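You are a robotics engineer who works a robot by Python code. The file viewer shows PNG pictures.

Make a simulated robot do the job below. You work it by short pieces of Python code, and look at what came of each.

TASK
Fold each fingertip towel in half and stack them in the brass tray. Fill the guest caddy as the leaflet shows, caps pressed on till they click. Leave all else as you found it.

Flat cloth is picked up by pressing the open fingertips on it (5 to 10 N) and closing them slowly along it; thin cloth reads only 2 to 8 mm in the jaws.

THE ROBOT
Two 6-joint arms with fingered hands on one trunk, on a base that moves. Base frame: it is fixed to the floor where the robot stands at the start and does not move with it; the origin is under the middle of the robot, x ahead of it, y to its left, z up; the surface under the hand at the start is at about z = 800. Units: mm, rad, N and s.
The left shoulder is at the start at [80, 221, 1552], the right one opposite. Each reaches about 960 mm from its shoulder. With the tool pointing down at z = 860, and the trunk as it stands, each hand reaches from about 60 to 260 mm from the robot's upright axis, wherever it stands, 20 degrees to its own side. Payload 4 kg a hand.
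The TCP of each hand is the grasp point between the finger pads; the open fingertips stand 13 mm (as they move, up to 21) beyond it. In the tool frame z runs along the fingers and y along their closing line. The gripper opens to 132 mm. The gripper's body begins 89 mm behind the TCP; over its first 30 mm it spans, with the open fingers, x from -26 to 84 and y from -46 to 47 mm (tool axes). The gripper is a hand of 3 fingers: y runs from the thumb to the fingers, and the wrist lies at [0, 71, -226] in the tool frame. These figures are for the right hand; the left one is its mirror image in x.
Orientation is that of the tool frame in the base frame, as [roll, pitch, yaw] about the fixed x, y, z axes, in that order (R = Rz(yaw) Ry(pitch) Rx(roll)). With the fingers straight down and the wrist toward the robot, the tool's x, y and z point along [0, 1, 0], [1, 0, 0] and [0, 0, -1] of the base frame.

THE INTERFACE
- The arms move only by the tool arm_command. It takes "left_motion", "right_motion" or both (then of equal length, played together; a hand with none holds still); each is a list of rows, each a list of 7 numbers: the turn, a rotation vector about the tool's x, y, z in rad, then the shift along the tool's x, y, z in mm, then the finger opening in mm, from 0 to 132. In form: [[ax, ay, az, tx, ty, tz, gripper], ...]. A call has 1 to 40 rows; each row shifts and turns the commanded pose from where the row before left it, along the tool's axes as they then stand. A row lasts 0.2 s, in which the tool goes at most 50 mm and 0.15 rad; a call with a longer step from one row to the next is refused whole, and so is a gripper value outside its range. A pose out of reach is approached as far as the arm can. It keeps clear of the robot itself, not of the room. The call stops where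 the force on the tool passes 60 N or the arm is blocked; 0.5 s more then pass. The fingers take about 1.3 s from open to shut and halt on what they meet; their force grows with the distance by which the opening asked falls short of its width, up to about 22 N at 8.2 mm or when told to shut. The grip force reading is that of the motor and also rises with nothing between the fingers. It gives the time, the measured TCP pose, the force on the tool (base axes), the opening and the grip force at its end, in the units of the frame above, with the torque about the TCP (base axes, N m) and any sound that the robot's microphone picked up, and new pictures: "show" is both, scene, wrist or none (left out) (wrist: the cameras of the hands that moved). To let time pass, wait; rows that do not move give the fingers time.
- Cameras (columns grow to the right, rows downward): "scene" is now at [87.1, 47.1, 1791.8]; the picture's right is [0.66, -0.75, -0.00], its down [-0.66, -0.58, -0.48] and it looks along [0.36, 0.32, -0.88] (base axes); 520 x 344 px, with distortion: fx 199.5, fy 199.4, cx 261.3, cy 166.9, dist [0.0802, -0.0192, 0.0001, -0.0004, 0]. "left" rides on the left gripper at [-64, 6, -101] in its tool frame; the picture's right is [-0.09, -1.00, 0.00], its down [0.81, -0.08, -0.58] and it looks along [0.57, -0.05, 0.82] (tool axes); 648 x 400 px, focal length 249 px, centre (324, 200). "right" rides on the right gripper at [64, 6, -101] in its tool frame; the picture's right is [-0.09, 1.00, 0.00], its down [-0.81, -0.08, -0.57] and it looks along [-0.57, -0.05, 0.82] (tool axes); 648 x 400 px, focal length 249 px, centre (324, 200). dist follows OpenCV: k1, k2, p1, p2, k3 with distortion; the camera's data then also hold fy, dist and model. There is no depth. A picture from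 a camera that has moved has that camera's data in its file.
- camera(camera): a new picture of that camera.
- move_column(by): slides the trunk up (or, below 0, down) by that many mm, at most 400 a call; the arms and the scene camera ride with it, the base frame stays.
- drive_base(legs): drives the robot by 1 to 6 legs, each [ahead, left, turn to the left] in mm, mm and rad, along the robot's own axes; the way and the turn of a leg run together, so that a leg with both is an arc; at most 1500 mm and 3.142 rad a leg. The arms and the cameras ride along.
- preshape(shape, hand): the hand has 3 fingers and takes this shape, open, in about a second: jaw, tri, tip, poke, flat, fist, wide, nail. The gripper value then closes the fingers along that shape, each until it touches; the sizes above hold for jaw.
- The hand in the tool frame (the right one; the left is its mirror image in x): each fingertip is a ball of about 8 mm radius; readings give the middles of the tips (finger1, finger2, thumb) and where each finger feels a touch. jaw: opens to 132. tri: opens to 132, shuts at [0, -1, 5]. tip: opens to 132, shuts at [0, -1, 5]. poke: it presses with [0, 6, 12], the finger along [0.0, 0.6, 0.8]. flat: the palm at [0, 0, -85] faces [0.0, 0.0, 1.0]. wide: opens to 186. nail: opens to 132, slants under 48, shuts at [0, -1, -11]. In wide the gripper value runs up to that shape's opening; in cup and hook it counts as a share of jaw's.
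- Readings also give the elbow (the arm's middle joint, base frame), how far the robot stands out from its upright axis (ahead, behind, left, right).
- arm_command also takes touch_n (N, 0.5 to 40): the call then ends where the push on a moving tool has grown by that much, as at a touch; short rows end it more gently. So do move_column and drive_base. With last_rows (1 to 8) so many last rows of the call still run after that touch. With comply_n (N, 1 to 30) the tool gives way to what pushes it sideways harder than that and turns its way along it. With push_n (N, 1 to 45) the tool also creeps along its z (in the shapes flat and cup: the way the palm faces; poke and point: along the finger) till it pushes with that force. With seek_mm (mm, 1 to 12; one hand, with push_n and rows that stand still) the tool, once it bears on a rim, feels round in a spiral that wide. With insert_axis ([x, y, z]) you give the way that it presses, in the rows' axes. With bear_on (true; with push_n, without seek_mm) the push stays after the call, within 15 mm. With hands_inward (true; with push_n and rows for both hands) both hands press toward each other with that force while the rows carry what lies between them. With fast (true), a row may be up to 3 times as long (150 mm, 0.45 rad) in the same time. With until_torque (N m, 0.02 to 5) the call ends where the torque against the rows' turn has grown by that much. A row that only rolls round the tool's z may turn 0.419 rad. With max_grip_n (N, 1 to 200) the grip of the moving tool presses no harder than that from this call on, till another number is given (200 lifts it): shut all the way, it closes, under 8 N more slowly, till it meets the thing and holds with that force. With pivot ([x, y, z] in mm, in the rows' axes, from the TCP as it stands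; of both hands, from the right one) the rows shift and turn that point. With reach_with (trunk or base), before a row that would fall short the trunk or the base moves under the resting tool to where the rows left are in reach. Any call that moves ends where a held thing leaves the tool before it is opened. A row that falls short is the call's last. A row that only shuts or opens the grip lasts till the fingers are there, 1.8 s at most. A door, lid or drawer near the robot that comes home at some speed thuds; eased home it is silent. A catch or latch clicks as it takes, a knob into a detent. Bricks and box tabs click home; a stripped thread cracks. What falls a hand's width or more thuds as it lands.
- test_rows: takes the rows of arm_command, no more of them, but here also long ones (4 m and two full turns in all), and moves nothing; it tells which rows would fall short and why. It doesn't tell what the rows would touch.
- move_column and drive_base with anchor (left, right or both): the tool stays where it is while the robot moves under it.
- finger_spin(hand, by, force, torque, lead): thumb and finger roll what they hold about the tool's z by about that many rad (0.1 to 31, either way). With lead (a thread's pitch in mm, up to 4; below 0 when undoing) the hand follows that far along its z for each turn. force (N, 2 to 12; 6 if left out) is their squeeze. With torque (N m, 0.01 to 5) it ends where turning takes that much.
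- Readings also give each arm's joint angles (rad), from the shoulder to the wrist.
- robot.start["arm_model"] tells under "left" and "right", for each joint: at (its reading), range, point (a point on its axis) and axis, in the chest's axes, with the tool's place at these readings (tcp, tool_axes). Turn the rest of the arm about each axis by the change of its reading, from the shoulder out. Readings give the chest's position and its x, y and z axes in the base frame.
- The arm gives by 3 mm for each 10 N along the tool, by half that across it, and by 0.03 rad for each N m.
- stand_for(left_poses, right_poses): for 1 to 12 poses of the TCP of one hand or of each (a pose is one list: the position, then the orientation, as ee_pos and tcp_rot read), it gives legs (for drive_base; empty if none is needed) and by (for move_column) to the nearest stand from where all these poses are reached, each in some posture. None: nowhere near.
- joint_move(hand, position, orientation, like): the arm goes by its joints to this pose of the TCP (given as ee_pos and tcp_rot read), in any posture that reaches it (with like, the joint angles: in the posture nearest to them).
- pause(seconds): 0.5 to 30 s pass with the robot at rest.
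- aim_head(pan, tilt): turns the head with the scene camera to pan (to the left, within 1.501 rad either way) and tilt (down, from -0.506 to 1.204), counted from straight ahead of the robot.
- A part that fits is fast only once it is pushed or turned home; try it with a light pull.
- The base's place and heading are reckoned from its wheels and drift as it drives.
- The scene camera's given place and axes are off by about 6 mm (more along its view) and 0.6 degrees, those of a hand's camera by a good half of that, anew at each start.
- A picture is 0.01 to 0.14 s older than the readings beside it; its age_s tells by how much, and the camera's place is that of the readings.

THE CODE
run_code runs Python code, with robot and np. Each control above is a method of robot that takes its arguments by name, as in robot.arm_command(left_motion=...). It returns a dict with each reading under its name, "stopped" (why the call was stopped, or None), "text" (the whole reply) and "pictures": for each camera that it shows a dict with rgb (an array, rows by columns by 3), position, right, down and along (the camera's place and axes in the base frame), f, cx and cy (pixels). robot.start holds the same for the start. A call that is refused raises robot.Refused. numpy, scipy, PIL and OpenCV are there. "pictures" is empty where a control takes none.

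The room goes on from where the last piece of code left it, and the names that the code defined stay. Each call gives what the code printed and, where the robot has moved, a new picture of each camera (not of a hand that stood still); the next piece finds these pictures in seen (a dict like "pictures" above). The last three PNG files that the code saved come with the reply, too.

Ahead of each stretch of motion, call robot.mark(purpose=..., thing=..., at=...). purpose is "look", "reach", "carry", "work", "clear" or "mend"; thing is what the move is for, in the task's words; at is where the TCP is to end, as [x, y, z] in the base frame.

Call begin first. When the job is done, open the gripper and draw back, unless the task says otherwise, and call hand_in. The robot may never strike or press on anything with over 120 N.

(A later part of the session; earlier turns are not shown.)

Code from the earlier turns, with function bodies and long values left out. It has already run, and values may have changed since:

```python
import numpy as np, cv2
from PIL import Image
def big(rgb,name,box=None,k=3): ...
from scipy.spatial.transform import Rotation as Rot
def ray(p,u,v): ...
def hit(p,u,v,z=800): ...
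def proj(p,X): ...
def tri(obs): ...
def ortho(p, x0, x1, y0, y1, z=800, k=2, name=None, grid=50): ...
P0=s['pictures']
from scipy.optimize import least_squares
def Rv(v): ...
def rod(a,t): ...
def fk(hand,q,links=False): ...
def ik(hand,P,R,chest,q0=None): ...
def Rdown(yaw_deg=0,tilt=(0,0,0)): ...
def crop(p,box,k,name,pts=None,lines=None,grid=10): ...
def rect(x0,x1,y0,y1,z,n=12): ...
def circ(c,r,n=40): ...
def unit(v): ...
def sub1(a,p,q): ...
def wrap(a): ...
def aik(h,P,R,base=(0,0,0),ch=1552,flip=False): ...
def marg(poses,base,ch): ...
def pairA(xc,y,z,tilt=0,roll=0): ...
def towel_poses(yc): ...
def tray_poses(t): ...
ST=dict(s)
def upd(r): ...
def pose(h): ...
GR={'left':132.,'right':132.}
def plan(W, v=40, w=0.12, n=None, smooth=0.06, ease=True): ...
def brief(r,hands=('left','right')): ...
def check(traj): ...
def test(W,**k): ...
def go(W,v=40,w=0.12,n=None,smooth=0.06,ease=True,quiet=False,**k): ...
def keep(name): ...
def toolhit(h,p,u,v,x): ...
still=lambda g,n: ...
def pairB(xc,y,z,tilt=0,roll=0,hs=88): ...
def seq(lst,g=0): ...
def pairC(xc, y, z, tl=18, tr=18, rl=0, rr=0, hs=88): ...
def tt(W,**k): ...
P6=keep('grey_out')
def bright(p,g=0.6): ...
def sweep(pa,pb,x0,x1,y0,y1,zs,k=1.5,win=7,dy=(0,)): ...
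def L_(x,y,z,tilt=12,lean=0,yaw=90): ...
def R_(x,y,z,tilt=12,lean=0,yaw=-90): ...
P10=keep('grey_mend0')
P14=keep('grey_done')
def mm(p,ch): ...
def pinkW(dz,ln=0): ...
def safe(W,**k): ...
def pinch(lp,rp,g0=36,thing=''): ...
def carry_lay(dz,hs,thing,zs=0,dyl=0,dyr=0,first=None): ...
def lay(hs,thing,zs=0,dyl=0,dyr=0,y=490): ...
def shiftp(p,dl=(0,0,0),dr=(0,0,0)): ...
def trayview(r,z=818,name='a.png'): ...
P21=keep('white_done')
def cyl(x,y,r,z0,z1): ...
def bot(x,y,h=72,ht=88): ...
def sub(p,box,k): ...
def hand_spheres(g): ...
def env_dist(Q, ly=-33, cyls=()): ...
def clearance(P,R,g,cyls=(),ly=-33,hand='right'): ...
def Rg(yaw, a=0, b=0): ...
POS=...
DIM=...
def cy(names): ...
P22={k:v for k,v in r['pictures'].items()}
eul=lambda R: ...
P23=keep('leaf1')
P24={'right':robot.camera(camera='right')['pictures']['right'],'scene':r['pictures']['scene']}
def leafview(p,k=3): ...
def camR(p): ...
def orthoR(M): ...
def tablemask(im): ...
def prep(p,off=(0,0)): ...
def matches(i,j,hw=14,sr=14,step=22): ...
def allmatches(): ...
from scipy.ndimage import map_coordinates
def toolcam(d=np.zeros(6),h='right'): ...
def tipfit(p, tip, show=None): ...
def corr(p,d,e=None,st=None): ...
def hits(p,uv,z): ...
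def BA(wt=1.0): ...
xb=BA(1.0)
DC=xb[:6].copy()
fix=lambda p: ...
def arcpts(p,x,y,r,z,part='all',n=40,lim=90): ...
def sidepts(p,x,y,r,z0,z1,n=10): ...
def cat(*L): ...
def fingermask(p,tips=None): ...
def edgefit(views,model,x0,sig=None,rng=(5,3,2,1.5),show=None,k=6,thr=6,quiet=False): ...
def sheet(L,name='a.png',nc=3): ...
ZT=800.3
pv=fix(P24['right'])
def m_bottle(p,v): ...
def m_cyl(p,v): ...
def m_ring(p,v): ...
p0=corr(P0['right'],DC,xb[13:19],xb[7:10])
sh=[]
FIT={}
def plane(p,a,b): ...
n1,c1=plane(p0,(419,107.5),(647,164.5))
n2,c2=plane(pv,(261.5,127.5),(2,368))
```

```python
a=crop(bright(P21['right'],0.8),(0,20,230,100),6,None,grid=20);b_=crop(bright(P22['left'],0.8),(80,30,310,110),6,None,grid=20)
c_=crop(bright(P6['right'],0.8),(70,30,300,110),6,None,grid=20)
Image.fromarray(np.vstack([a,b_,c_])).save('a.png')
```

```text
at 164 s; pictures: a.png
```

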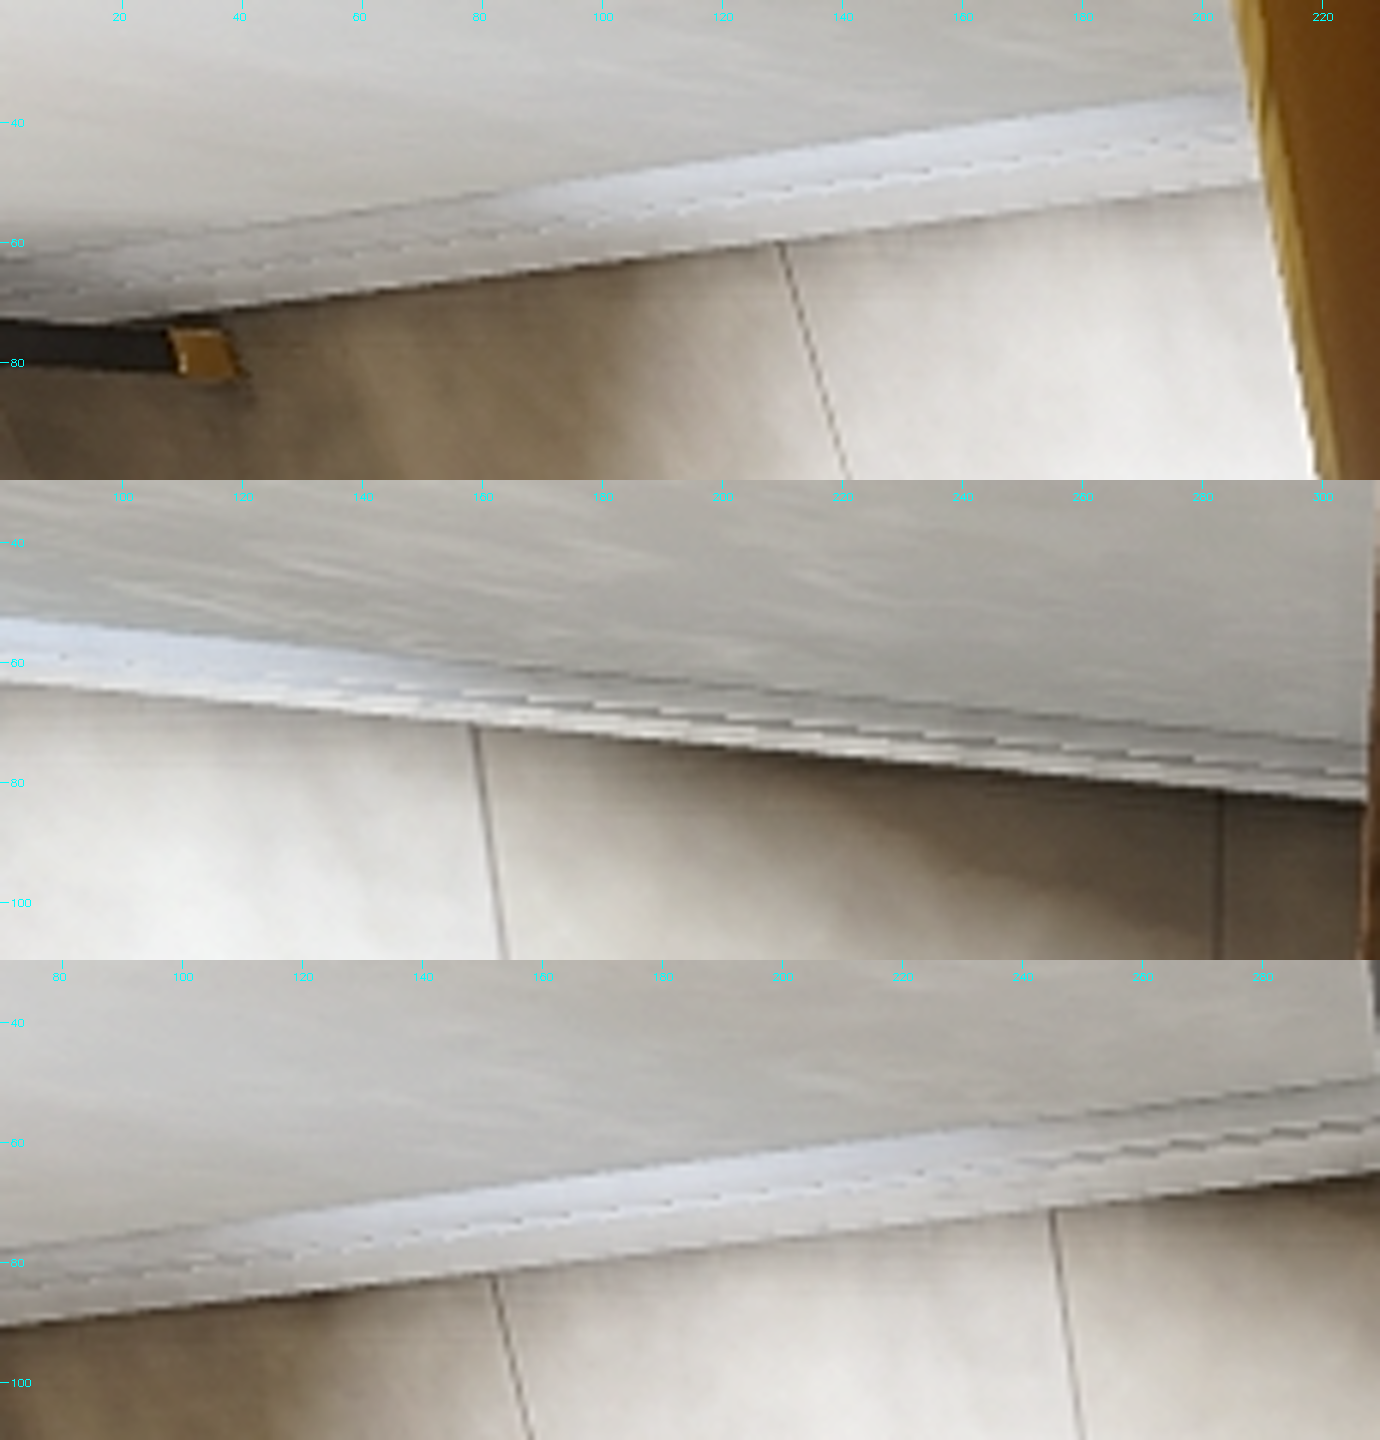

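```python
pr=fix(P21['right']);pl=P22['left']
print('foot',hit(pr,200,50.8,0),hit(pr,129.5,59.7,0),hit(pl,283,81.2,0))
for z in (60,90,120): print(z,hit(pr,200,35,z),hit(pl,283,72,z),hit(fix(P6['right']),280,51.5,z))
POS.update(green=(798.6,-77.2),blue=(710.3,-70.7),yellow=(769.7,-134),c1=(621.8,-45.9),dish=(550.4,8.6),cup=(619.6,-138.3))
def env_dist(Q,ly=-35,cyls=()):
    n=unit([-248,0,143.]); d1=(Q-[654,0,802])@n; d2=ly-Q[:,1]; d3=Q[:,2]-1070; d4=Q[:,1]-388
    D=np.stack([d1,np.maximum(d2,d4),d3],1); lf=np.linalg.norm(np.maximum(D,0),axis=1)+np.minimum(D.max(1),0)
    out=np.minimum(lf,872-Q[:,0])
    for x,y,r,zt in cyls:
        D=np.stack([np.hypot(Q[:,0]-x,Q[:,1]-y)-r,Q[:,2]-zt],1); out=np.minimum(out,np.linalg.norm(np.maximum(D,0),axis=1)+np.minimum(D.max(1),0))
    return out
bs=ST['robot x, y, heading'];chz=ST['chest position'][2]
oth=cy([n for n in POS if n!='green'])
for yaw in (164,168,172):
    print(yaw,[(a,b,round(min(clearance((*POS['green'],z),Rg(yaw,a,b),42,oth,-35) for z in (860,900,950))),round(float(aik('right',(*POS['green'],860),Rg(yaw,a,b),bs,chz)[1]),2)) for a in (-10,-14) for b in (0,5)])
```

```text
foot [ 860.8 1249.3    0. ] [ 858.  1624.3    0. ] [865.9 703.9   0. ]
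60 [ 899.3 1191.9   60. ] [890.1 700.5  60. ] [896.4 984.3  60. ]
90 [ 890.8 1170.3   90. ] [886.1 698.5  90. ] [888.3 973.8  90. ]
120 [ 882.3 1148.8  120. ] [882.2 696.5 120. ] [880.2 963.3 120. ]
164 [(-10, 0, 14, 0.25), (-10, 5, 13, 0.29), (-14, 0, 14, 0.21), (-14, 5, 14, 0.26)]
168 [(-10, 0, 16, 0.14), (-10, 5, 16, 0.17), (-14, 0, 16, 0.09), (-14, 5, 15, 0.13)]
172 [(-10, 0, 15, 0.02), (-10, 5, 17, 0.05), (-14, 0, 15, -0.03), (-14, 5, 17, 0.01)]
at 164 s; pictures: none, as the robot has not moved
```

```python
GT=np.array([0,1.5,4.3])
def at(xy,z,R,g=GT): return np.array([xy[0],xy[1],z],float)-R@g
def pathclear(W,cyls,**k):
    rows,traj=plan(W,**k); return [round(clearance(P,R,g,cyls,-35)) for P,R,g in traj['right']]
GR['right']=60
Rgr=Rg(167,-10)
W={'right':[((700,-92,975),Rgr,50),(at(POS['green'],922,Rgr),Rgr,44)]}
print(pathclear(W,cy(POS),v=28))
r=safe(W,v=28,show='wrist',max_grip_n=15)
p=r['pictures']['right']; P,R=pose('right'); print(R.T@(p['position']-P),Rot.from_matrix(R.T@orthoR(camR(p))).as_rotvec().round(4).tolist())
p=fix(p); sh=[]; VW={'g_above':p}
g=edgefit([p],m_bottle,[*POS['green'],15.2,82.7,6.9],[5,5,.3,.7,.3],show=sh)
sheet(sh)
```

```text
[134, 120, 99, 80, 66, 56, 46, 26, 19, 17, 15]
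t 166.2 stopped: None
  right [798.2 -77.6 924.8] [3.137, 0.172, -1.794] F [0.0, -0.5, 0.5] w 45.1 gf 0.0 tips [[11.6, 30.0, 5.1], [-12.2, 30.0, 4.5], [0.4, -31.8, 4.8]]
   right joints allow a turn about the tool's z of: [0.873, 0.0] | robot x, y, heading: [-12.5, 118.7, 0.016] | chest position: [-4.5, 119.2, 1368.8]
[  63.4    5.1 -100.9] [-0.4607, -0.5097, 1.6058]
fit [802.4 -76.3  16.2  83.    6.6] n 59 inl 0.95 med 0.23
at 166 s; pictures: scene, right, a.png
```

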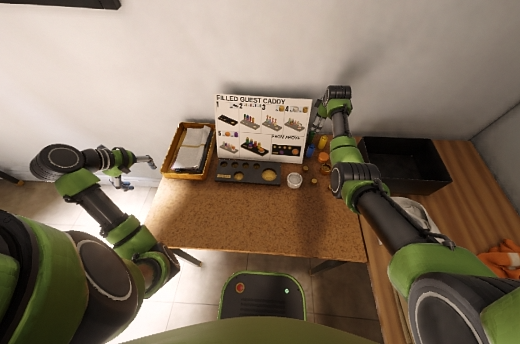

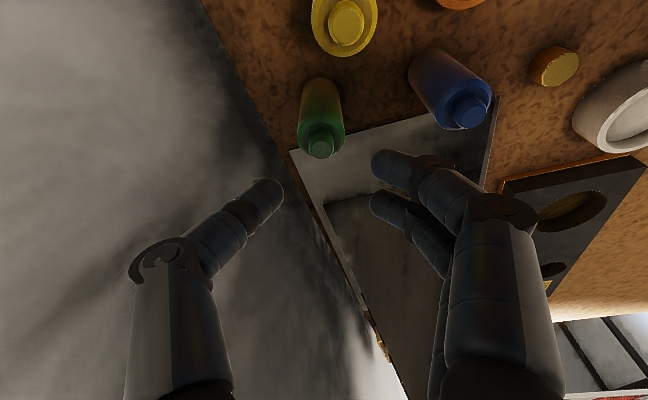

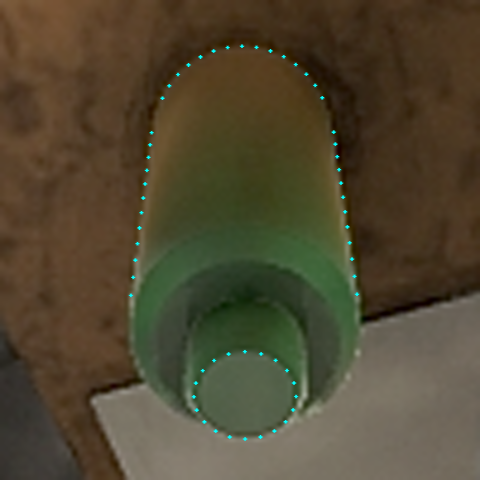

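```python
def circle_from_tips(h='right'):
    T=np.array(ST[h+'_fingertips']); A=2*(T[1:,:2]-T[0,:2]); b=(T[1:,:2]**2).sum(1)-(T[0,:2]**2).sum(); c=np.linalg.solve(A,b); return c,np.linalg.norm(T[0,:2]-c)-8
def grasp(xy,z,R,gopen,gforce,v=16,gw=None):
    r=safe({'right':[(at(xy,z,R),R,gopen)]},v=v,quiet=True)
    F=np.array(ST['right_wrist_force'])
    if np.linalg.norm(F)>3.5 or 'right_touch' in r['text']: brief(r,['right']); print('unexpected contact'); raise SystemExit
    rows=[[0,0,0,0,0,0,float(g)] for g in ([gw+3] if gw else [])+[0]]
    r=upd(robot.arm_command(right_motion=rows,max_grip_n=gforce,show='wrist')); GR['right']=0; brief(r,['right']); print('circle',circle_from_tips())
    return r
POS['green']=(801.7,-76.4)
r=grasp(POS['green'],855,Rgr,44,15)
```

```text
t 170.1 stopped: None
  right [804.5 -75.2 862.5] [-3.137, 0.174, -1.8] F [-0.3, 1.4, 0.5] w 27.5 gf 6.6 tips [[12.0, 24.6, 4.7], [-11.9, 18.6, 5.0], [0.4, -23.2, 3.2]]
   left_mean force: [-0.16, -0.05, 0.13] | right_mean force: [-0.01, 0.0, -0.05] | right_touch: [-, [-7.0, 12.1, 4.4], [1.9, -15.4, 3.5]] | right joints allow a turn about the tool's z of: [0.349, 0.0] | robot x, y, heading: [-12.5, 118.7, 0.016] | chest position: [-4.6, 119.2, 1368.9]
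circle (array([5.2, 0.9]), np.float64(16.613601837192117))
at 170 s; pictures: scene, right
```

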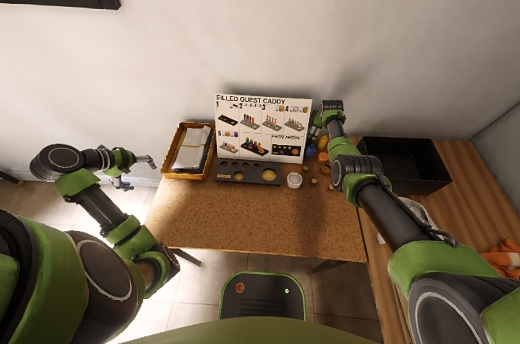

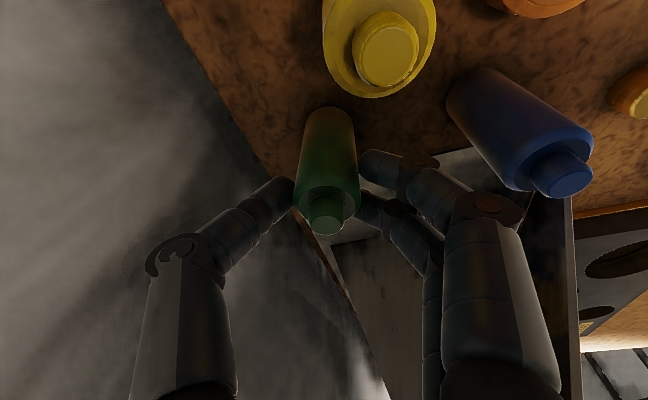

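```python
r=upd(robot.arm_command(right_motion=still(0,3),show='wrist')); brief(r,['right']); print(circle_from_tips())
def m_axis(p,v,r=16,h0=0.3,h1=62,ht=83,rt=6.8):
    # bottle with free pose: base centre (x,y,z), tilt (tx,ty)
    Rb=Rv([v[3],v[4],0]); q=dict(p); q['position']=Rb.T@(p['position']-v[:3])
    P,T=cat(arcpts(q,0,0,r-0.3,h0,'near',30,70),sidepts(q,0,0,r,4,h1,14),arcpts(q,0,0,rt,ht,'all',24))
    return P@Rb.T+v[:3],T@Rb.T
p=fix(r['pictures']['right']); sh=[]
np.set_printoptions(precision=3)
v=edgefit([p],m_axis,[802,-76.4,800.3,0,0],[5,5,1,.05,.05],show=sh); print(v)
np.set_printoptions(precision=1)
sheet(sh)
```

```text
t 171.3 stopped: None
  right [804.5 -75.2 862.2] [-3.137, 0.174, -1.8] F [0.1, -0.1, 0.5] w 25.6 gf 13.4 tips [[11.8, 21.1, 5.7], [-12.3, 15.8, 4.6], [-0.6, -19.5, 3.2]]
   left_mean force: [0.08, -0.01, 0.0] | right_mean force: [-0.07, 0.14, -0.01] | right_touch: [[10.8, 16.5, 5.0], [-9.0, 12.3, 4.0], [0.9, -13.9, 3.7]] | right joints allow a turn about the tool's z of: [0.349, 0.0] | robot x, y, heading: [-12.5, 118.7, 0.016] | chest position: [-4.5, 119.1, 1368.8]
(array([3.5, 1.4]), np.float64(13.340063673011162))
fit [804.3 -76.8 801.3   0.   -0. ] n 65 inl 0.78 med 0.25
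[804.286 -76.823 801.348   0.031  -0.023]
at 171 s; pictures: scene, a.png
```

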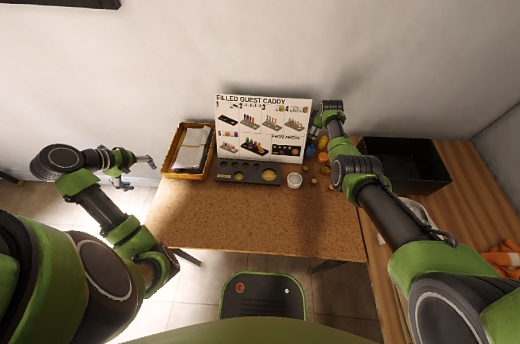

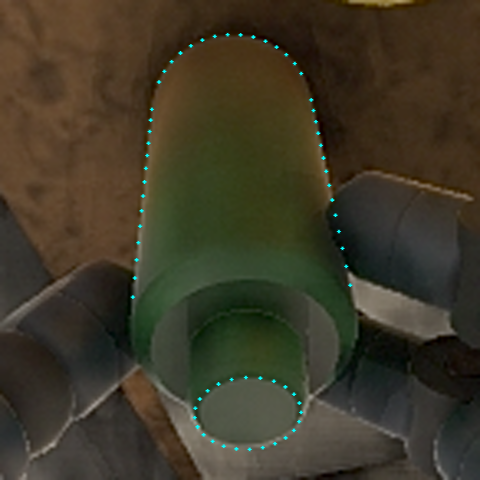

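```python
st1=xb[10:13]
p23=corr(P23['right'],DC,xb[13+6*9:13+6*10],st1); p10=corr(P10['right'],DC,None,st1); p14=corr(P14['right'],DC,None,st1); p24=corr(P24['right'],DC,xb[13+60:13+66])
def m_caddy(p,v):
    x,y,th,z,sp,r,cx,cy_,cr,dx,dy,dr=v; Rz=Rv([0,0,th]); L=[]
    for (a,b,rr) in [(0,0,r),(0,-sp,r),(0,-2*sp,r),(0,-3*sp,r),(cx,cy_,cr),(dx,dy,dr)]:
        c=Rz@[a,b,0]+[x,y,0]; L.append(arcpts(p,c[0],c[1],rr,z,'all',32))
    return cat(*L)
sh=[]
np.set_printoptions(precision=2)
CAD=edgefit([p23,p10,p14],m_caddy,[607,343,0,825,52,17.3,-58,-77,24,-39,-214,36],show=sh,rng=(6,4,2,1.5)); print(CAD)
sheet(sh)
```

```text
fit [ 608.1  343.7   -0.   828.6   51.9   17.1  -57.6  -77.4   24.1  -39.4 -217.7   35.2] n 349 inl 0.81 med 0.27
[ 608.14  343.69   -0.    828.63   51.87   17.07  -57.62  -77.38   24.15  -39.41 -217.66   35.18]
at 171 s; pictures: a.png
```

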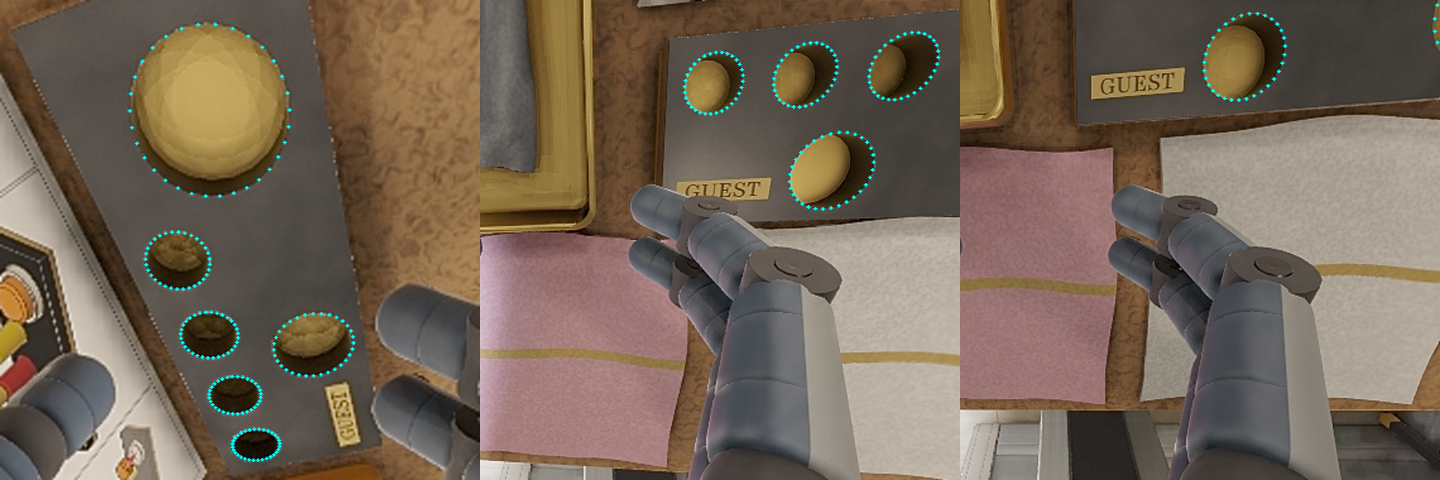

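```python
np.set_printoptions(precision=1)
def wells(v):
    x,y,th,z,sp,r,cx,cy_,cr,dx,dy,dr=v; Rz=Rv([0,0,th])
    return {n:tuple((Rz@[a,b,0]+[x,y,0])[:2]) for n,(a,b) in dict(green=(0,0),blue=(0,-sp),red=(0,-2*sp),yellow=(0,-3*sp),cup=(cx,cy_),dish=(dx,dy)).items()}
WELL=wells(CAD); print(WELL)
robot.mark(purpose="carry",thing="green bottle to its well in the caddy",at=[*WELL['green'],868])
Rp=Rg(177,-10)
P,R=pose('right')
W={'right':[(P+[-3,-3,45],R,0),((785,-88,968),R,0),((670,-85,968),R,0),((615,60,950),Rg(170,-10),0),((WELL['green'][0],WELL['green'][1]+2,935),Rp,0)]}
print(pathclear(W,cy([n for n in POS if n!='green']),v=32))
r=safe(W,v=32,show='wrist')
```

```text
{'green': (np.float64(608.1363362718921), np.float64(343.68539690943066)), 'blue': (np.float64(608.0599217693385), np.float64(291.81186062941765)), 'red': (np.float64(607.983507266785), np.float64(239.93832434940464)), 'yellow': (np.float64(607.9070927642313), np.float64(188.06478806939162)), 'cup': (np.float64(550.3976780005598), np.float64(266.3888444390832)), 'dish': (np.float64(568.4044215398735), np.float64(126.0859481718237))}
[18, 19, 23, 28, 30, 33, 48, 64, 63, 67, 74, 82, 88, 89, 89, 89, 88, 88, 87, 87, 87, 87, 87]
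t 177.1 stopped: None
  right [607.8 344.8 932.5] [3.139, 0.181, -1.629] F [0.0, 0.1, -0.4] w 25.2 gf 14.9 tips [[12.5, 20.8, 3.4], [-12.4, 16.4, 3.9], [0.1, -20.1, 3.7]]
   right_touch: [[9.7, 16.4, 5.6], [-8.5, 11.3, 4.1], [1.3, -13.3, 3.1]] | right joints allow a turn about the tool's z of: [1.047, -0.524] | robot x, y, heading: [-12.5, 118.7, 0.016] | chest position: [-5.9, 120.1, 1371.0]
at 177 s; pictures: scene, right
```

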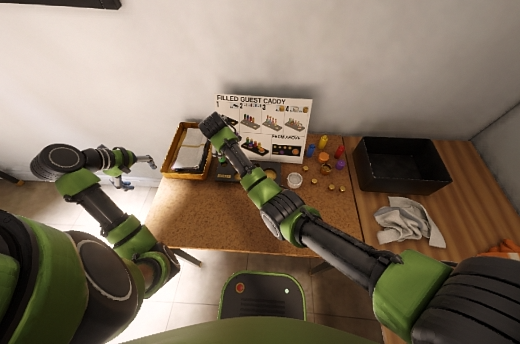

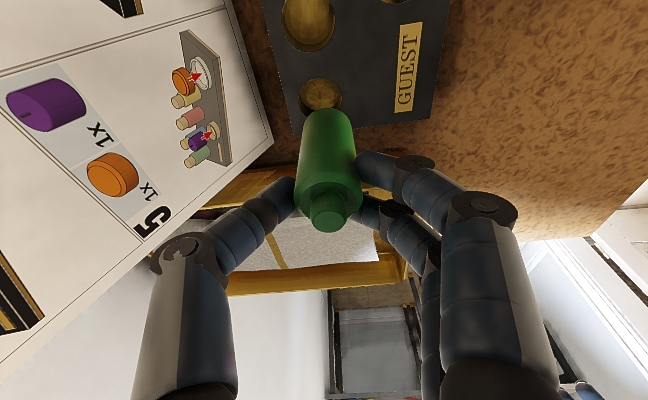

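```python
import inspect
print(pose('right'), GR, CAD, WELL)
p=fix(seen['right'])
from PIL import Image
Image.fromarray(p['rgb']).resize((1296,800),Image.LANCZOS).save('cur.png')
```

```text
(array([607.8, 344.8, 932.5]), array([[-0.1, -1. ,  0. ],
       [-1. ,  0.1,  0.2],
       [-0.2,  0. , -1. ]])) {'left': 80, 'right': 0} [ 608.1  343.7   -0.   828.6   51.9   17.1  -57.6  -77.4   24.1  -39.4 -217.7   35.2] {'green': (np.float64(608.1363362718921), np.float64(343.68539690943066)), 'blue': (np.float64(608.0599217693385), np.float64(291.81186062941765)), 'red': (np.float64(607.983507266785), np.float64(239.93832434940464)), 'yellow': (np.float64(607.9070927642313), np.float64(188.06478806939162)), 'cup': (np.float64(550.3976780005598), np.float64(266.3888444390832)), 'dish': (np.float64(568.4044215398735), np.float64(126.0859481718237))}
at 177 s; pictures: cur.png
```

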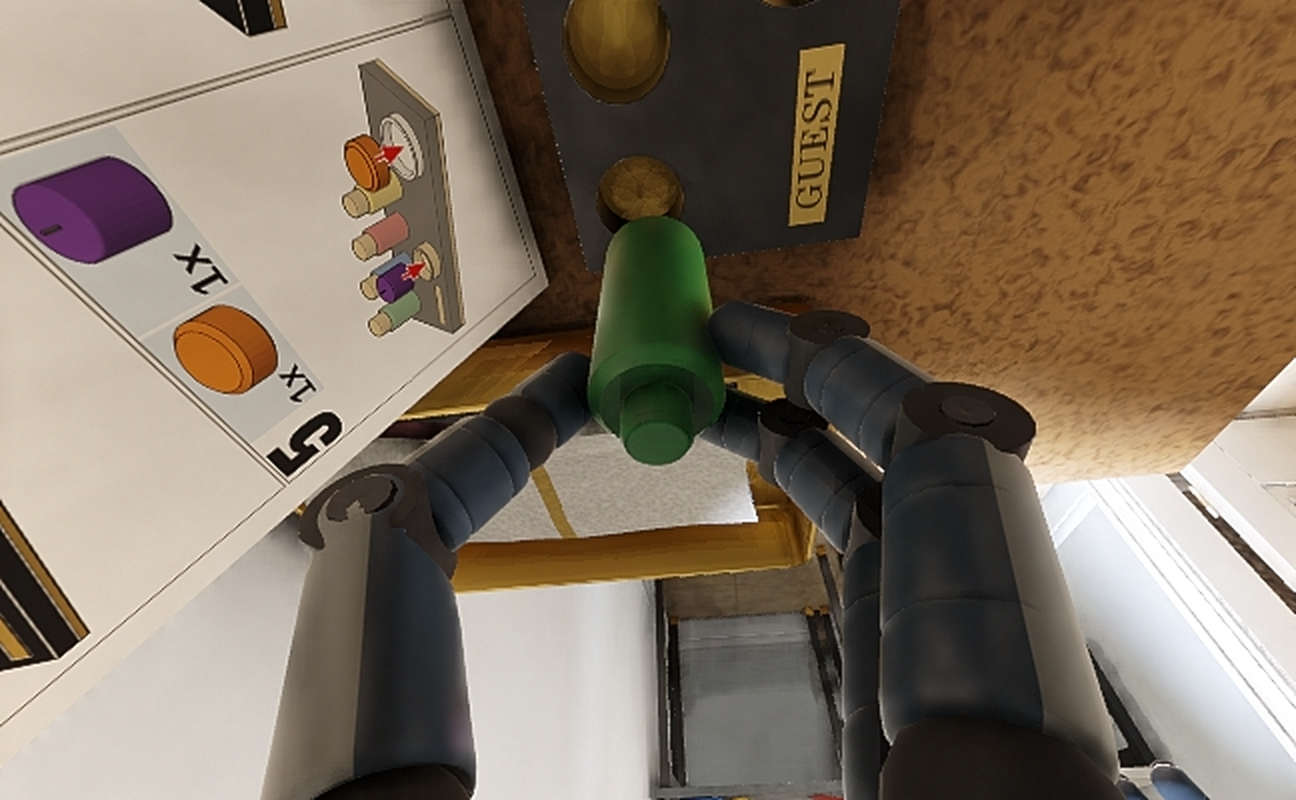

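```python
np.set_printoptions(precision=3,suppress=True)
P,R=pose('right'); print(P,R, ST['right_fingertips'], ST['right_wrist_force'])
p=fix(robot.camera(camera='right')['pictures']['right']); pg=p
print(p['position'], R.T@(p['position']-P))
sh=[]
b0=P+R@np.array([3.5,1.4,4.3]); print(b0)
xb=edgefit([p],m_axis,[b0[0],b0[1],P[2]-62,0,0],sig=[3,3,2,.1,.1],show=sh); print(xb)
def m_two(p,v):
    return cat(arcpts(p,v[0],v[1],17.1,v[2],'near',32,130),arcpts(p,v[0],v[1]-51.9,17.1,v[2],'near',32,110))
def m_w(p,v):
    P1,T1=arcpts(p,v[0],v[1],17.1,v[2],'all',40); k=P1[:,1]<v[1]+5
    P2,T2=arcpts(p,v[0]-0.08,v[1]-51.9,17.1,v[2],'all',40)
    return np.vstack([P1[:40][np.cos(np.linspace(0,0,40))>0],P2]),np.vstack([T1,T2])
xw=edgefit([p],m_w,[608.1,343.7,828.6],sig=[5,5,1],show=sh); print(xw)
sheet(sh)
crop(dict(p,rgb=bright(p)['rgb'] if isinstance(bright(p),dict) else bright(p)),(260,0,400,245),5,'b.png')
```

```text
[607.8 344.8 932.5] [[-0.057 -0.998  0.008]
 [-0.982  0.058  0.18 ]
 [-0.18   0.003 -0.984]] [[12.5, 20.8, 3.4], [-12.4, 16.4, 3.9], [0.1, -20.1, 3.7]] [0.0, 0.1, -0.4]
[ 598.896  261.984 1021.403] [  65.831    4.337 -102.415]
[606.236 342.217 927.644]
fit [606.7 345.8 871.    0.    0. ] n 66 inl 0.85 med 0.26
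[606.712 345.809 871.002   0.044   0.01 ]
fit [611.1 344.2 827.8] n 59 inl 0.85 med 0.26
[611.062 344.162 827.767]
at 177 s; pictures: a.png, b.png
```

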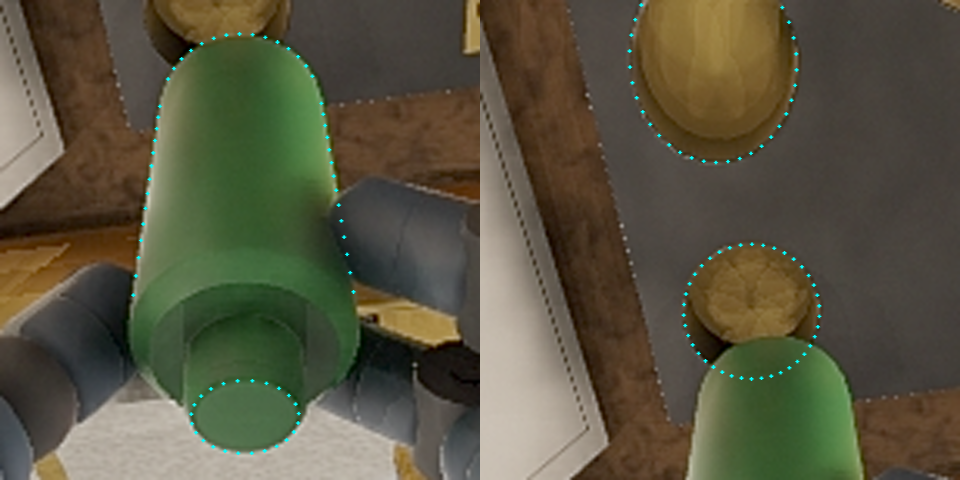

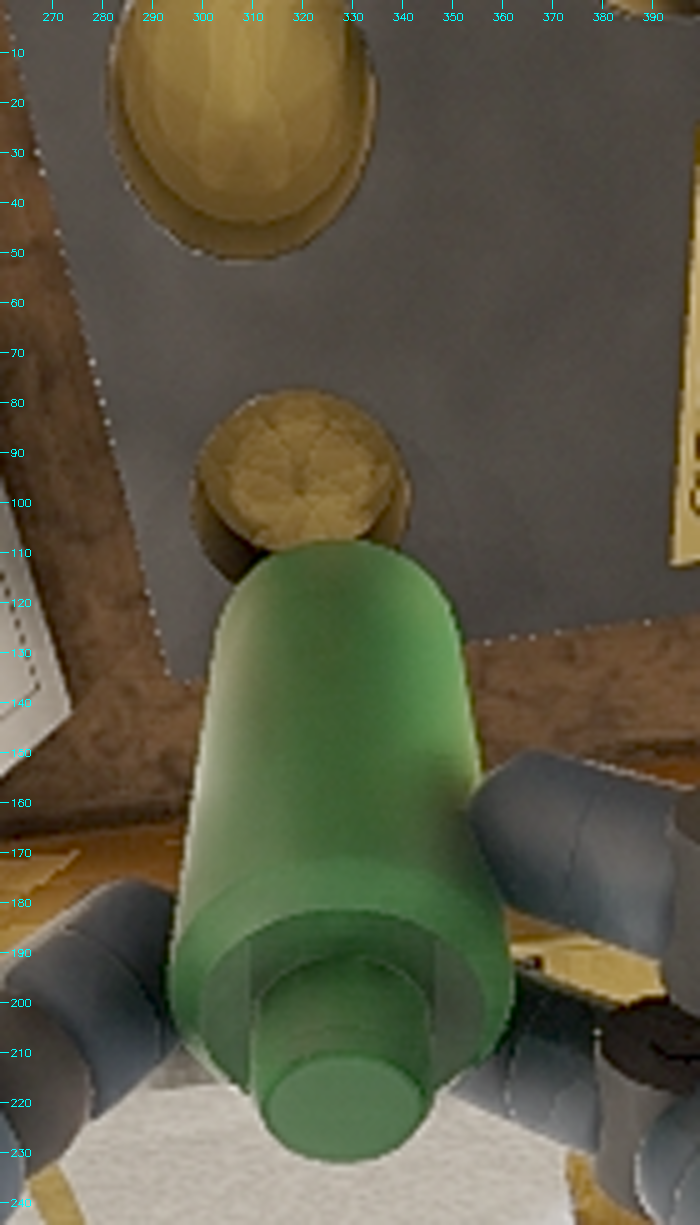

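```python
def align(xb,wxy,zb,kt=0.85):
    P,R=pose('right'); dR=Rv([xb[3]*kt,xb[4]*kt,0]).T
    return np.array([wxy[0],wxy[1],zb])+dR@(P-xb[:3]), dR@R
P1,R1=align(xb,xw[:2]-[0.3,0],835)
robot.mark(purpose='carry',thing='green bottle',at=[float(a) for a in P1-[0,0,27]])
r=safe({'right':[(P1,R1,0)]},v=14,show='wrist')
p=fix(r['pictures']['right']); sh=[]
xb2=edgefit([p],m_axis,[xw[0],xw[1],835,0,0],sig=[3,3,1.5,.1,.1],show=sh); print(xb2)
def m_w2(p,v):
    return arcpts(p,v[0]-0.08,v[1]-51.9,17.1,v[2],'all',40)
xw2=edgefit([p],m_w2,[xw[0],xw[1],828.3],sig=[5,5,.5],show=sh); print(xw2)
sheet(sh)
crop(bright(p),(260,0,400,245),5,'b.png')
```

```text
t 178.4 stopped: None
  right [611.3 347.3 898.6] [-3.125, 0.139, -1.621] F [-0.2, 0.6, -0.3] w 25.2 gf 14.6 tips [[12.5, 20.8, 3.4], [-12.4, 16.4, 3.9], [0.1, -20.1, 3.7]]
   right_touch: [[9.9, 15.6, 5.3], [-8.2, 10.2, 3.9], [0.4, -14.3, 3.2]] | right joints allow a turn about the tool's z of: [0.873, -0.524] | robot x, y, heading: [-12.5, 118.7, 0.016] | chest position: [-5.9, 120.2, 1371.0]
fit [612.4 344.1 837.3   0.   -0. ] n 67 inl 0.88 med 0.27
[612.434 344.102 837.341   0.004  -0.006]
fit [612.  344.2 827.9] n 33 inl 0.91 med 0.17
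[611.981 344.176 827.904]
at 178 s; pictures: scene, right, a.png, b.png
```

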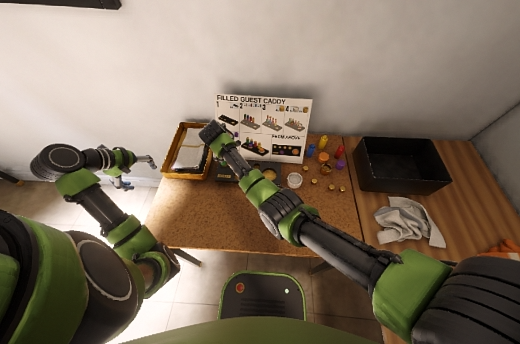

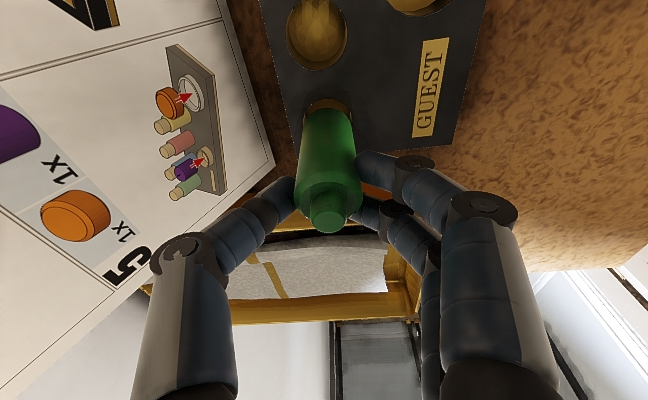

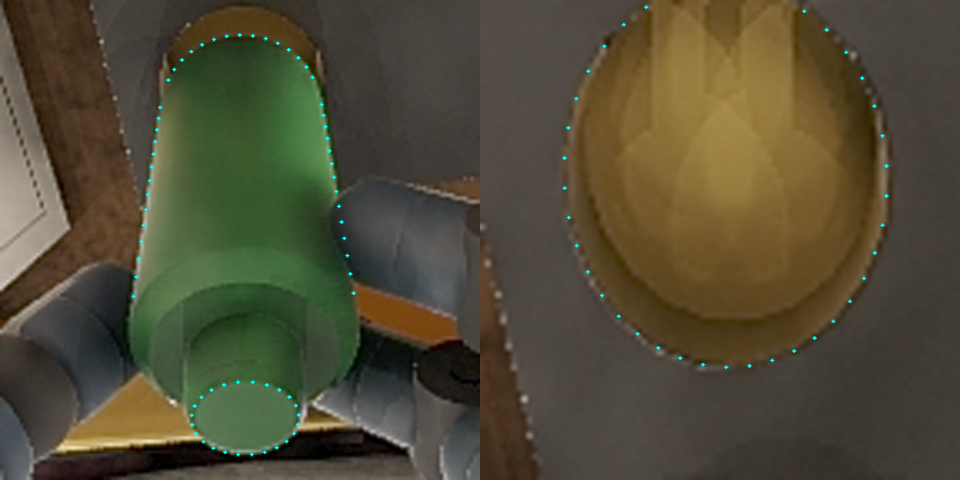

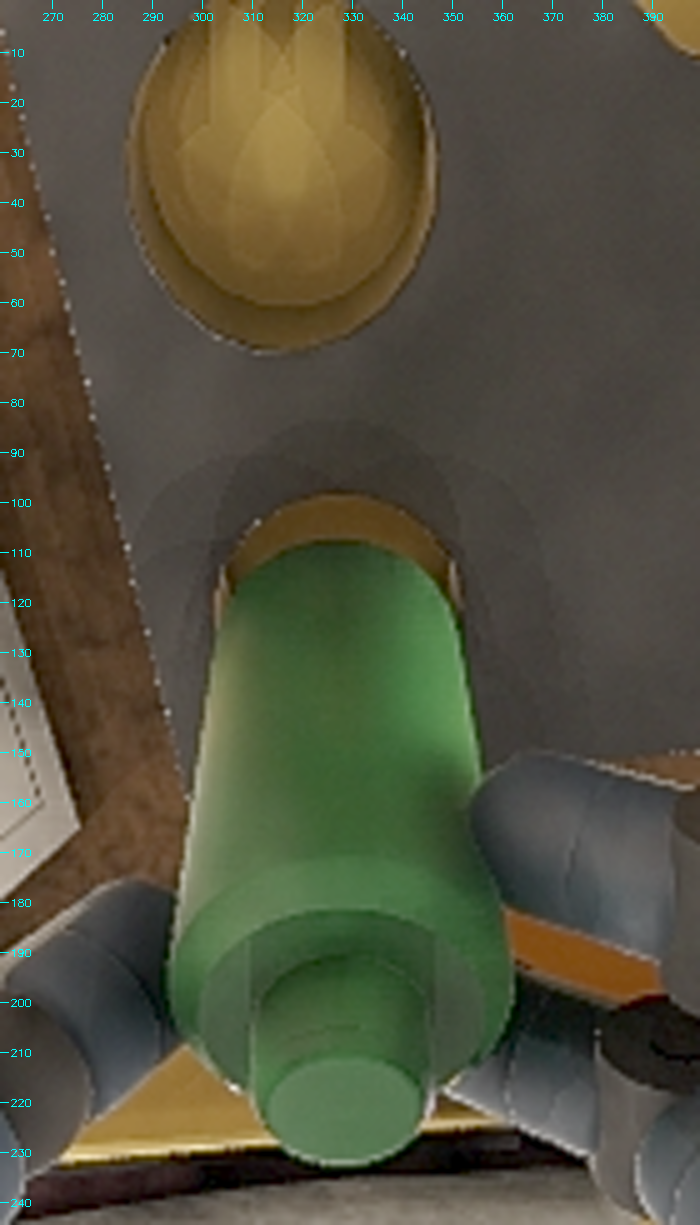

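```python
P,R=pose('right'); z0=P[2]
r=go({'right':[(P+[-0.3,0,-33],R,0)]},n=8,ease=False,touch_n=4,show='wrist')
print(pose('right')[0][2]-z0, r['text'][:600])
```

```text
t 180.8 stopped: stopped in row 8 (right hand): the force on the tool changed by as much as was asked; the commanded pose now lies on the row's line, as far along as the tool got
  right [611.  346.9 870. ] [-3.125, 0.138, -1.623] F [0.0, 0.6, 1.2] w 25.2 gf 14.8 tips [[12.5, 20.8, 3.4], [-12.4, 16.4, 3.9], [0.1, -20.1, 3.7]]
   right_touch: [[10.1, 15.1, 3.8], [-7.0, 11.7, 3.7], [1.1, -13.1, 3.7]] | right joints allow a turn about the tool's z of: [0.698, -0.524] | robot x, y, heading: [-12.5, 118.7, 0.016] | chest position: [-6.1, 120.2, 1371.0] | stopped in row 8 (right hand): the force on the tool changed by as much as was asked; the commanded pose now lies on the row's line, as far along as the tool got
-28.600000000000023 t: 180.8
left_ee_pos: [429.5, 578.3, 999.1]
left_tcp_rot: [-3.009, 0.108, -2.255]
left_wrist_force: [0.4, 0.1, 0.2]
left_ft_torque: [0.0, 0.0, 0.0]
left_width: 80.2
left_grip_force: 0.0
left_shape: jaw
left_fingertips: [[-12.1, 48.1, 5.3], [11.4, 46.7, 4.7], [0.1, -48.2, 5.8]]
left_joint angles: [0.799, 0.194, 0.0, 2.121, 0.901, -1.936, 2.101]
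left_elbow: [146.2, 421.4, 1008.1]
right_ee_pos: [611.0, 346.9, 870.0]
right_tcp_rot: [-3.125, 0.138, -1.623]
right_wrist_force: [0.0, 0.6, 1.2]
right_ft_torque: [0.0, 0.0, 0.02]
right_width: 25.2
right_grip_force: 14.8
right_shape: jaw
right_fingertips:
at 181 s; pictures: scene, right
```

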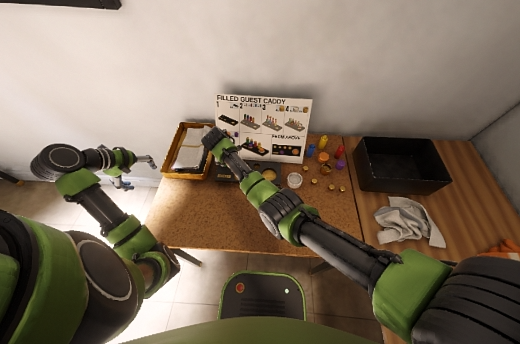

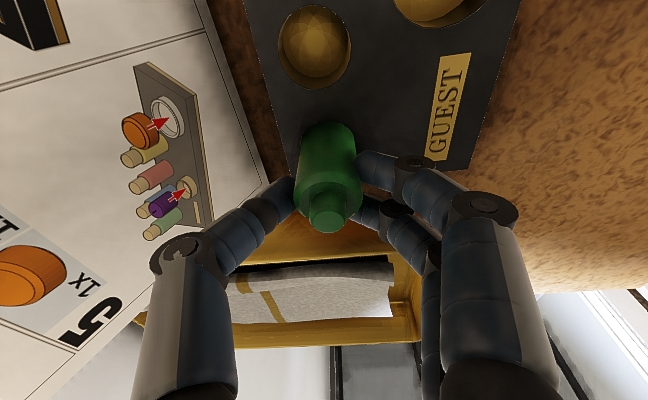

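```python
POS['green']=(611.0,344.0); DIM['green']=(16,892)
for n in ['blue','yellow','red']: DIM[n]=(16,884)
P,R=pose('right'); Rb=Rg(165,-10)
GR['right']=46
W={'right':[(P+[0,-3,50],R,48),(np.array([630,150,950]),Rg(172,-10),54),(np.array([685,-40,940]),Rb,60),(at(POS['blue'],915,Rb),Rb,60)]}
print(pathclear(W,cy([n for n in POS]),v=45)); print(tt(W,v=45)); GR['right']=0
```

```text
[7, 13, 29, 57, 56, 54, 48, 36, 24, 12, 5, 30, 28]
['every row is in reach']
at 181 s; pictures: scene
```

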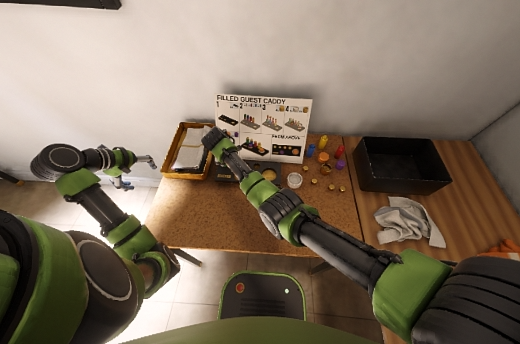

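```python
P,R=pose('right'); Rb=Rg(165,-10)
robot.mark(purpose='clear',thing='green bottle',at=[float(a) for a in P+[0,-3,50]])
r=upd(robot.arm_command(right_motion=[[0,0,0,0,0,0,46]])); GR['right']=46; brief(r,['right'])
W={'right':[(P+[0,-3,52],R,48),(np.array([620,150,950]),Rg(172,-10),54),(np.array([665,-55,945]),Rb,60),(at(POS['blue'],912,Rb),Rb,60)]}
c=pathclear(W,cy([n for n in POS]),v=45); print(c)
assert min(c[2:])>15
robot.mark(purpose='reach',thing='blue bottle',at=[710.,-71.,862.])
r=safe(W,v=45,show='wrist')
p=fix(r['pictures']['right']); sh=[]
xs=edgefit([p],m_bottle,[*POS['blue'],16,83,6.8],sig=[6,6,.3,.5,.3],show=sh); sheet(sh)
```

```text
t 182.1 stopped: None
  right [611.8 344.5 867.8] [-3.125, 0.138, -1.623] F [-0.5, 0.2, 0.3] w 46.7 gf 0.0 tips [[11.9, 31.3, 4.9], [-11.7, 31.0, 5.3], [0.7, -31.6, 3.7]]
   left_mean force: [0.05, -0.03, -0.16] | right_mean force: [-0.15, 0.47, 0.62] | right joints allow a turn about the tool's z of: [0.698, -0.524] | robot x, y, heading: [-12.5, 118.7, 0.016] | chest position: [-6.0, 120.1, 1371.0]
[8, 12, 28, 54, 62, 62, 60, 52, 43, 35, 25, 25, 28, 26]
t 186.0 stopped: None
  right [713.6 -71.6 915.4] [3.141, 0.175, -1.831] F [-1.0, -0.7, 0.2] w 59.3 gf 0.0 tips [[11.6, 38.5, 5.0], [-12.6, 37.4, 5.4], [0.1, -39.5, 4.2]]
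   right joints allow a turn about the tool's z of: [2.269, -0.175] | robot x, y, heading: [-12.5, 118.7, 0.016] | chest position: [-5.1, 118.7, 1371.4]
fit [713.6 -69.5  16.1  83.1   6.6] n 59 inl 0.88 med 0.25
at 186 s; pictures: scene, right, a.png
```

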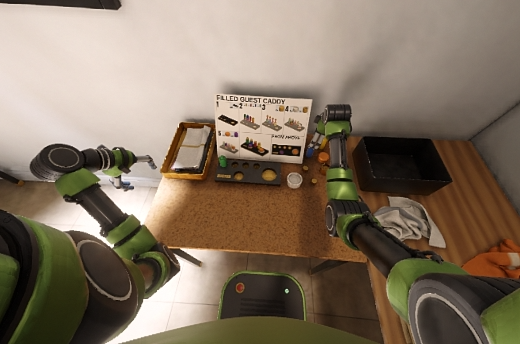

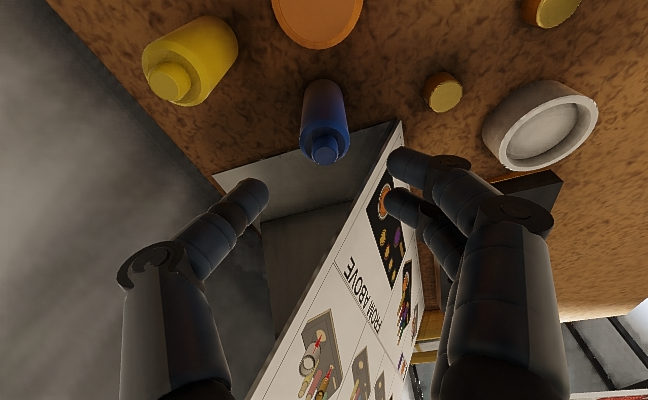

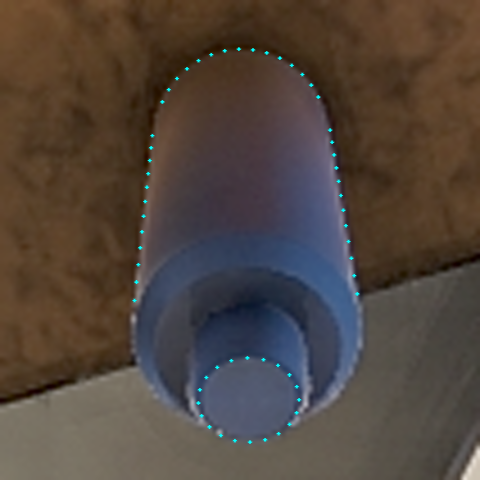

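```python
pB=p; P,R=pose('right'); print(R.T@(p['position']-P), DC)
raw=r['pictures']['right']; print(R.T@(raw['position']-P), R.T@raw['right'],R.T@raw['along'], raw.get('age_s'))
raw2=robot.camera(camera='right')['pictures']['right']; print(R.T@(raw2['position']-P), R.T@raw2['right'],R.T@raw2['along'], raw2.get('age_s'))
raw3=seen['right']; print(R.T@(raw3['position']-P), R.T@raw3['right'],R.T@raw3['along'], raw3.get('age_s'))
sh=[]
xy_=edgefit([p],m_bottle,[772,-133,16,83,6.8],sig=[6,6,.3,.5,.3],show=sh)
xc1=edgefit([p],m_cyl,[624,-45,12,16.5],sig=[6,6,1,1],show=sh)
xd=edgefit([p],m_ring,[553,9,34.2,30,28.7],sig=[6,6,1,1,1],show=sh)
sheet(sh)
```

```text
[  65.708    5.453 -103.641] [-1.402 -1.403 -4.588  0.006  0.003 -0.008]
[  61.809    6.507 -100.696] [-0.092  0.996 -0.002] [-0.573 -0.051  0.818] 0.033
[  61.809    6.507 -100.696] [-0.092  0.996 -0.002] [-0.573 -0.051  0.818] 0.033
[  61.809    6.507 -100.696] [-0.092  0.996 -0.002] [-0.573 -0.051  0.818] 0.033
fit [ 772.  -133.    16.1   82.5    6.8] n 59 inl 0.88 med 0.04
fit [624.3 -46.7  11.9  19.3] n 53 inl 0.87 med 0.24
fit [552.2   9.5  34.1  31.   28.9] n 98 inl 0.91 med 0.26
at 186 s; pictures: a.png
```

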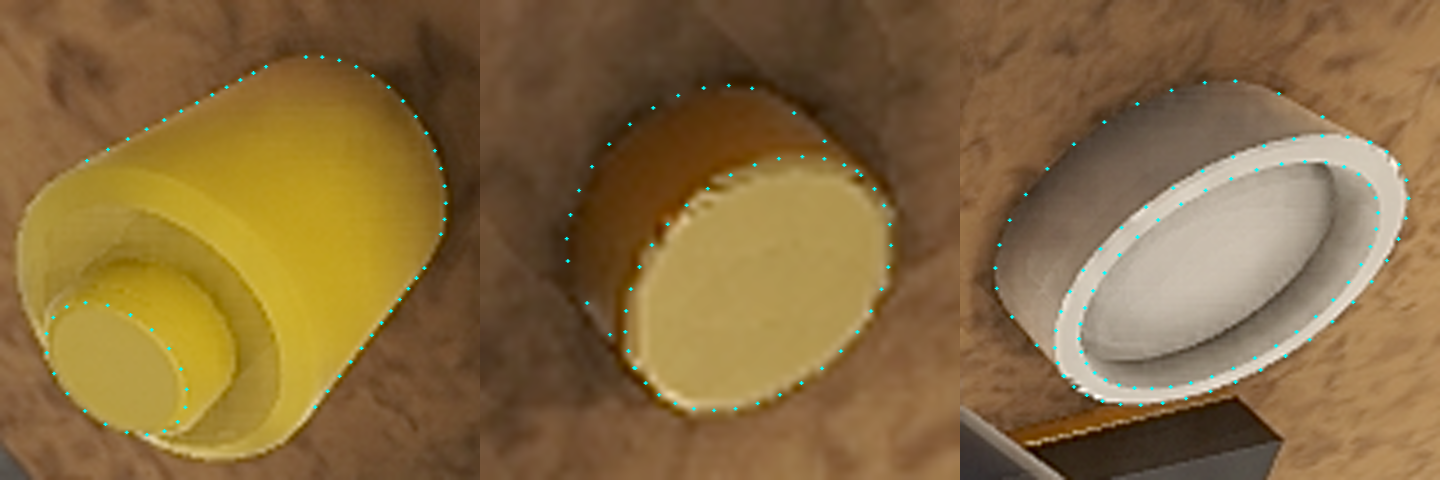

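```python
CO=np.array([66.8,5.2,-103.2])
def cam(r=None):
    raw=(r['pictures'].get('right') if r and r.get('pictures') else None) or robot.camera(camera='right')['pictures']['right']
    q=fix(raw); P,R=pose('right'); q['position']=P+R@CO; return q
def grasp(xy,z,R,gopen,gforce,v=16,ns=3):
    r=safe({'right':[(at(xy,z,R),R,gopen)]},v=v,quiet=True)
    F=np.array(ST['right_wrist_force'])
    if np.linalg.norm(F)>3.5 or 'right_touch' in r['text']: brief(r,['right']); print('unexpected contact'); raise SystemExit
    r=upd(robot.arm_command(right_motion=still(0,1+ns),max_grip_n=gforce,show='wrist')); GR['right']=0; brief(r,['right']); print('circle',circle_from_tips())
    return r
p=cam(); xs=edgefit([p],m_bottle,[713.6,-69.5,16,83,6.8],sig=[6,6,.3,.5,.3])
POS['blue']=tuple(xs[:2]); POS['yellow']=tuple(xy_[:2]); POS['c1']=tuple(xc1[:2]); POS['dish']=tuple(xd[:2])
print(clearance(at(xs[:2],858,Rb),Rb,56,cy([n for n in POS if n!='blue']),-35))
r=grasp(xs[:2],858,Rb,56,15)
p=cam(r); sh=[]; xg=edgefit([p],m_axis,[xs[0],xs[1],ZT,0,0],sig=[3,3,.5,.1,.1],show=sh); print(xg); sheet(sh)
```

```text
fit [713.5 -70.8  16.   83.    6.5] n 59 inl 0.88 med 0.24
7.807987358454946
t 189.5 stopped: None
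  right [712.  -70.  861.1] [3.139, 0.175, -1.831] F [0.7, -0.7, 0.2] w 24.2 gf 15.6 tips [[12.5, 22.4, 5.4], [-12.3, 20.3, 4.8], [-0.3, -18.5, 4.2]]
   left_mean force: [-0.09, -0.19, -0.11] | right_mean force: [0.05, 0.11, 0.24] | right_touch: [[9.6, 16.8, 5.0], [-8.9, 14.3, 4.0], [1.8, -13.3, 4.2]] | right joints allow a turn about the tool's z of: [1.745, -0.175] | robot x, y, heading: [-12.5, 118.7, 0.016] | chest position: [-5.1, 118.7, 1371.4]
circle (array([1.624, 3.351]), np.float64(13.935315215999005))
fit [712.7 -68.  800.2  -0.   -0.1] n 46 inl 0.74 med 0.2
[712.736 -67.959 800.244  -0.006  -0.052]
at 190 s; pictures: scene, right, a.png
```

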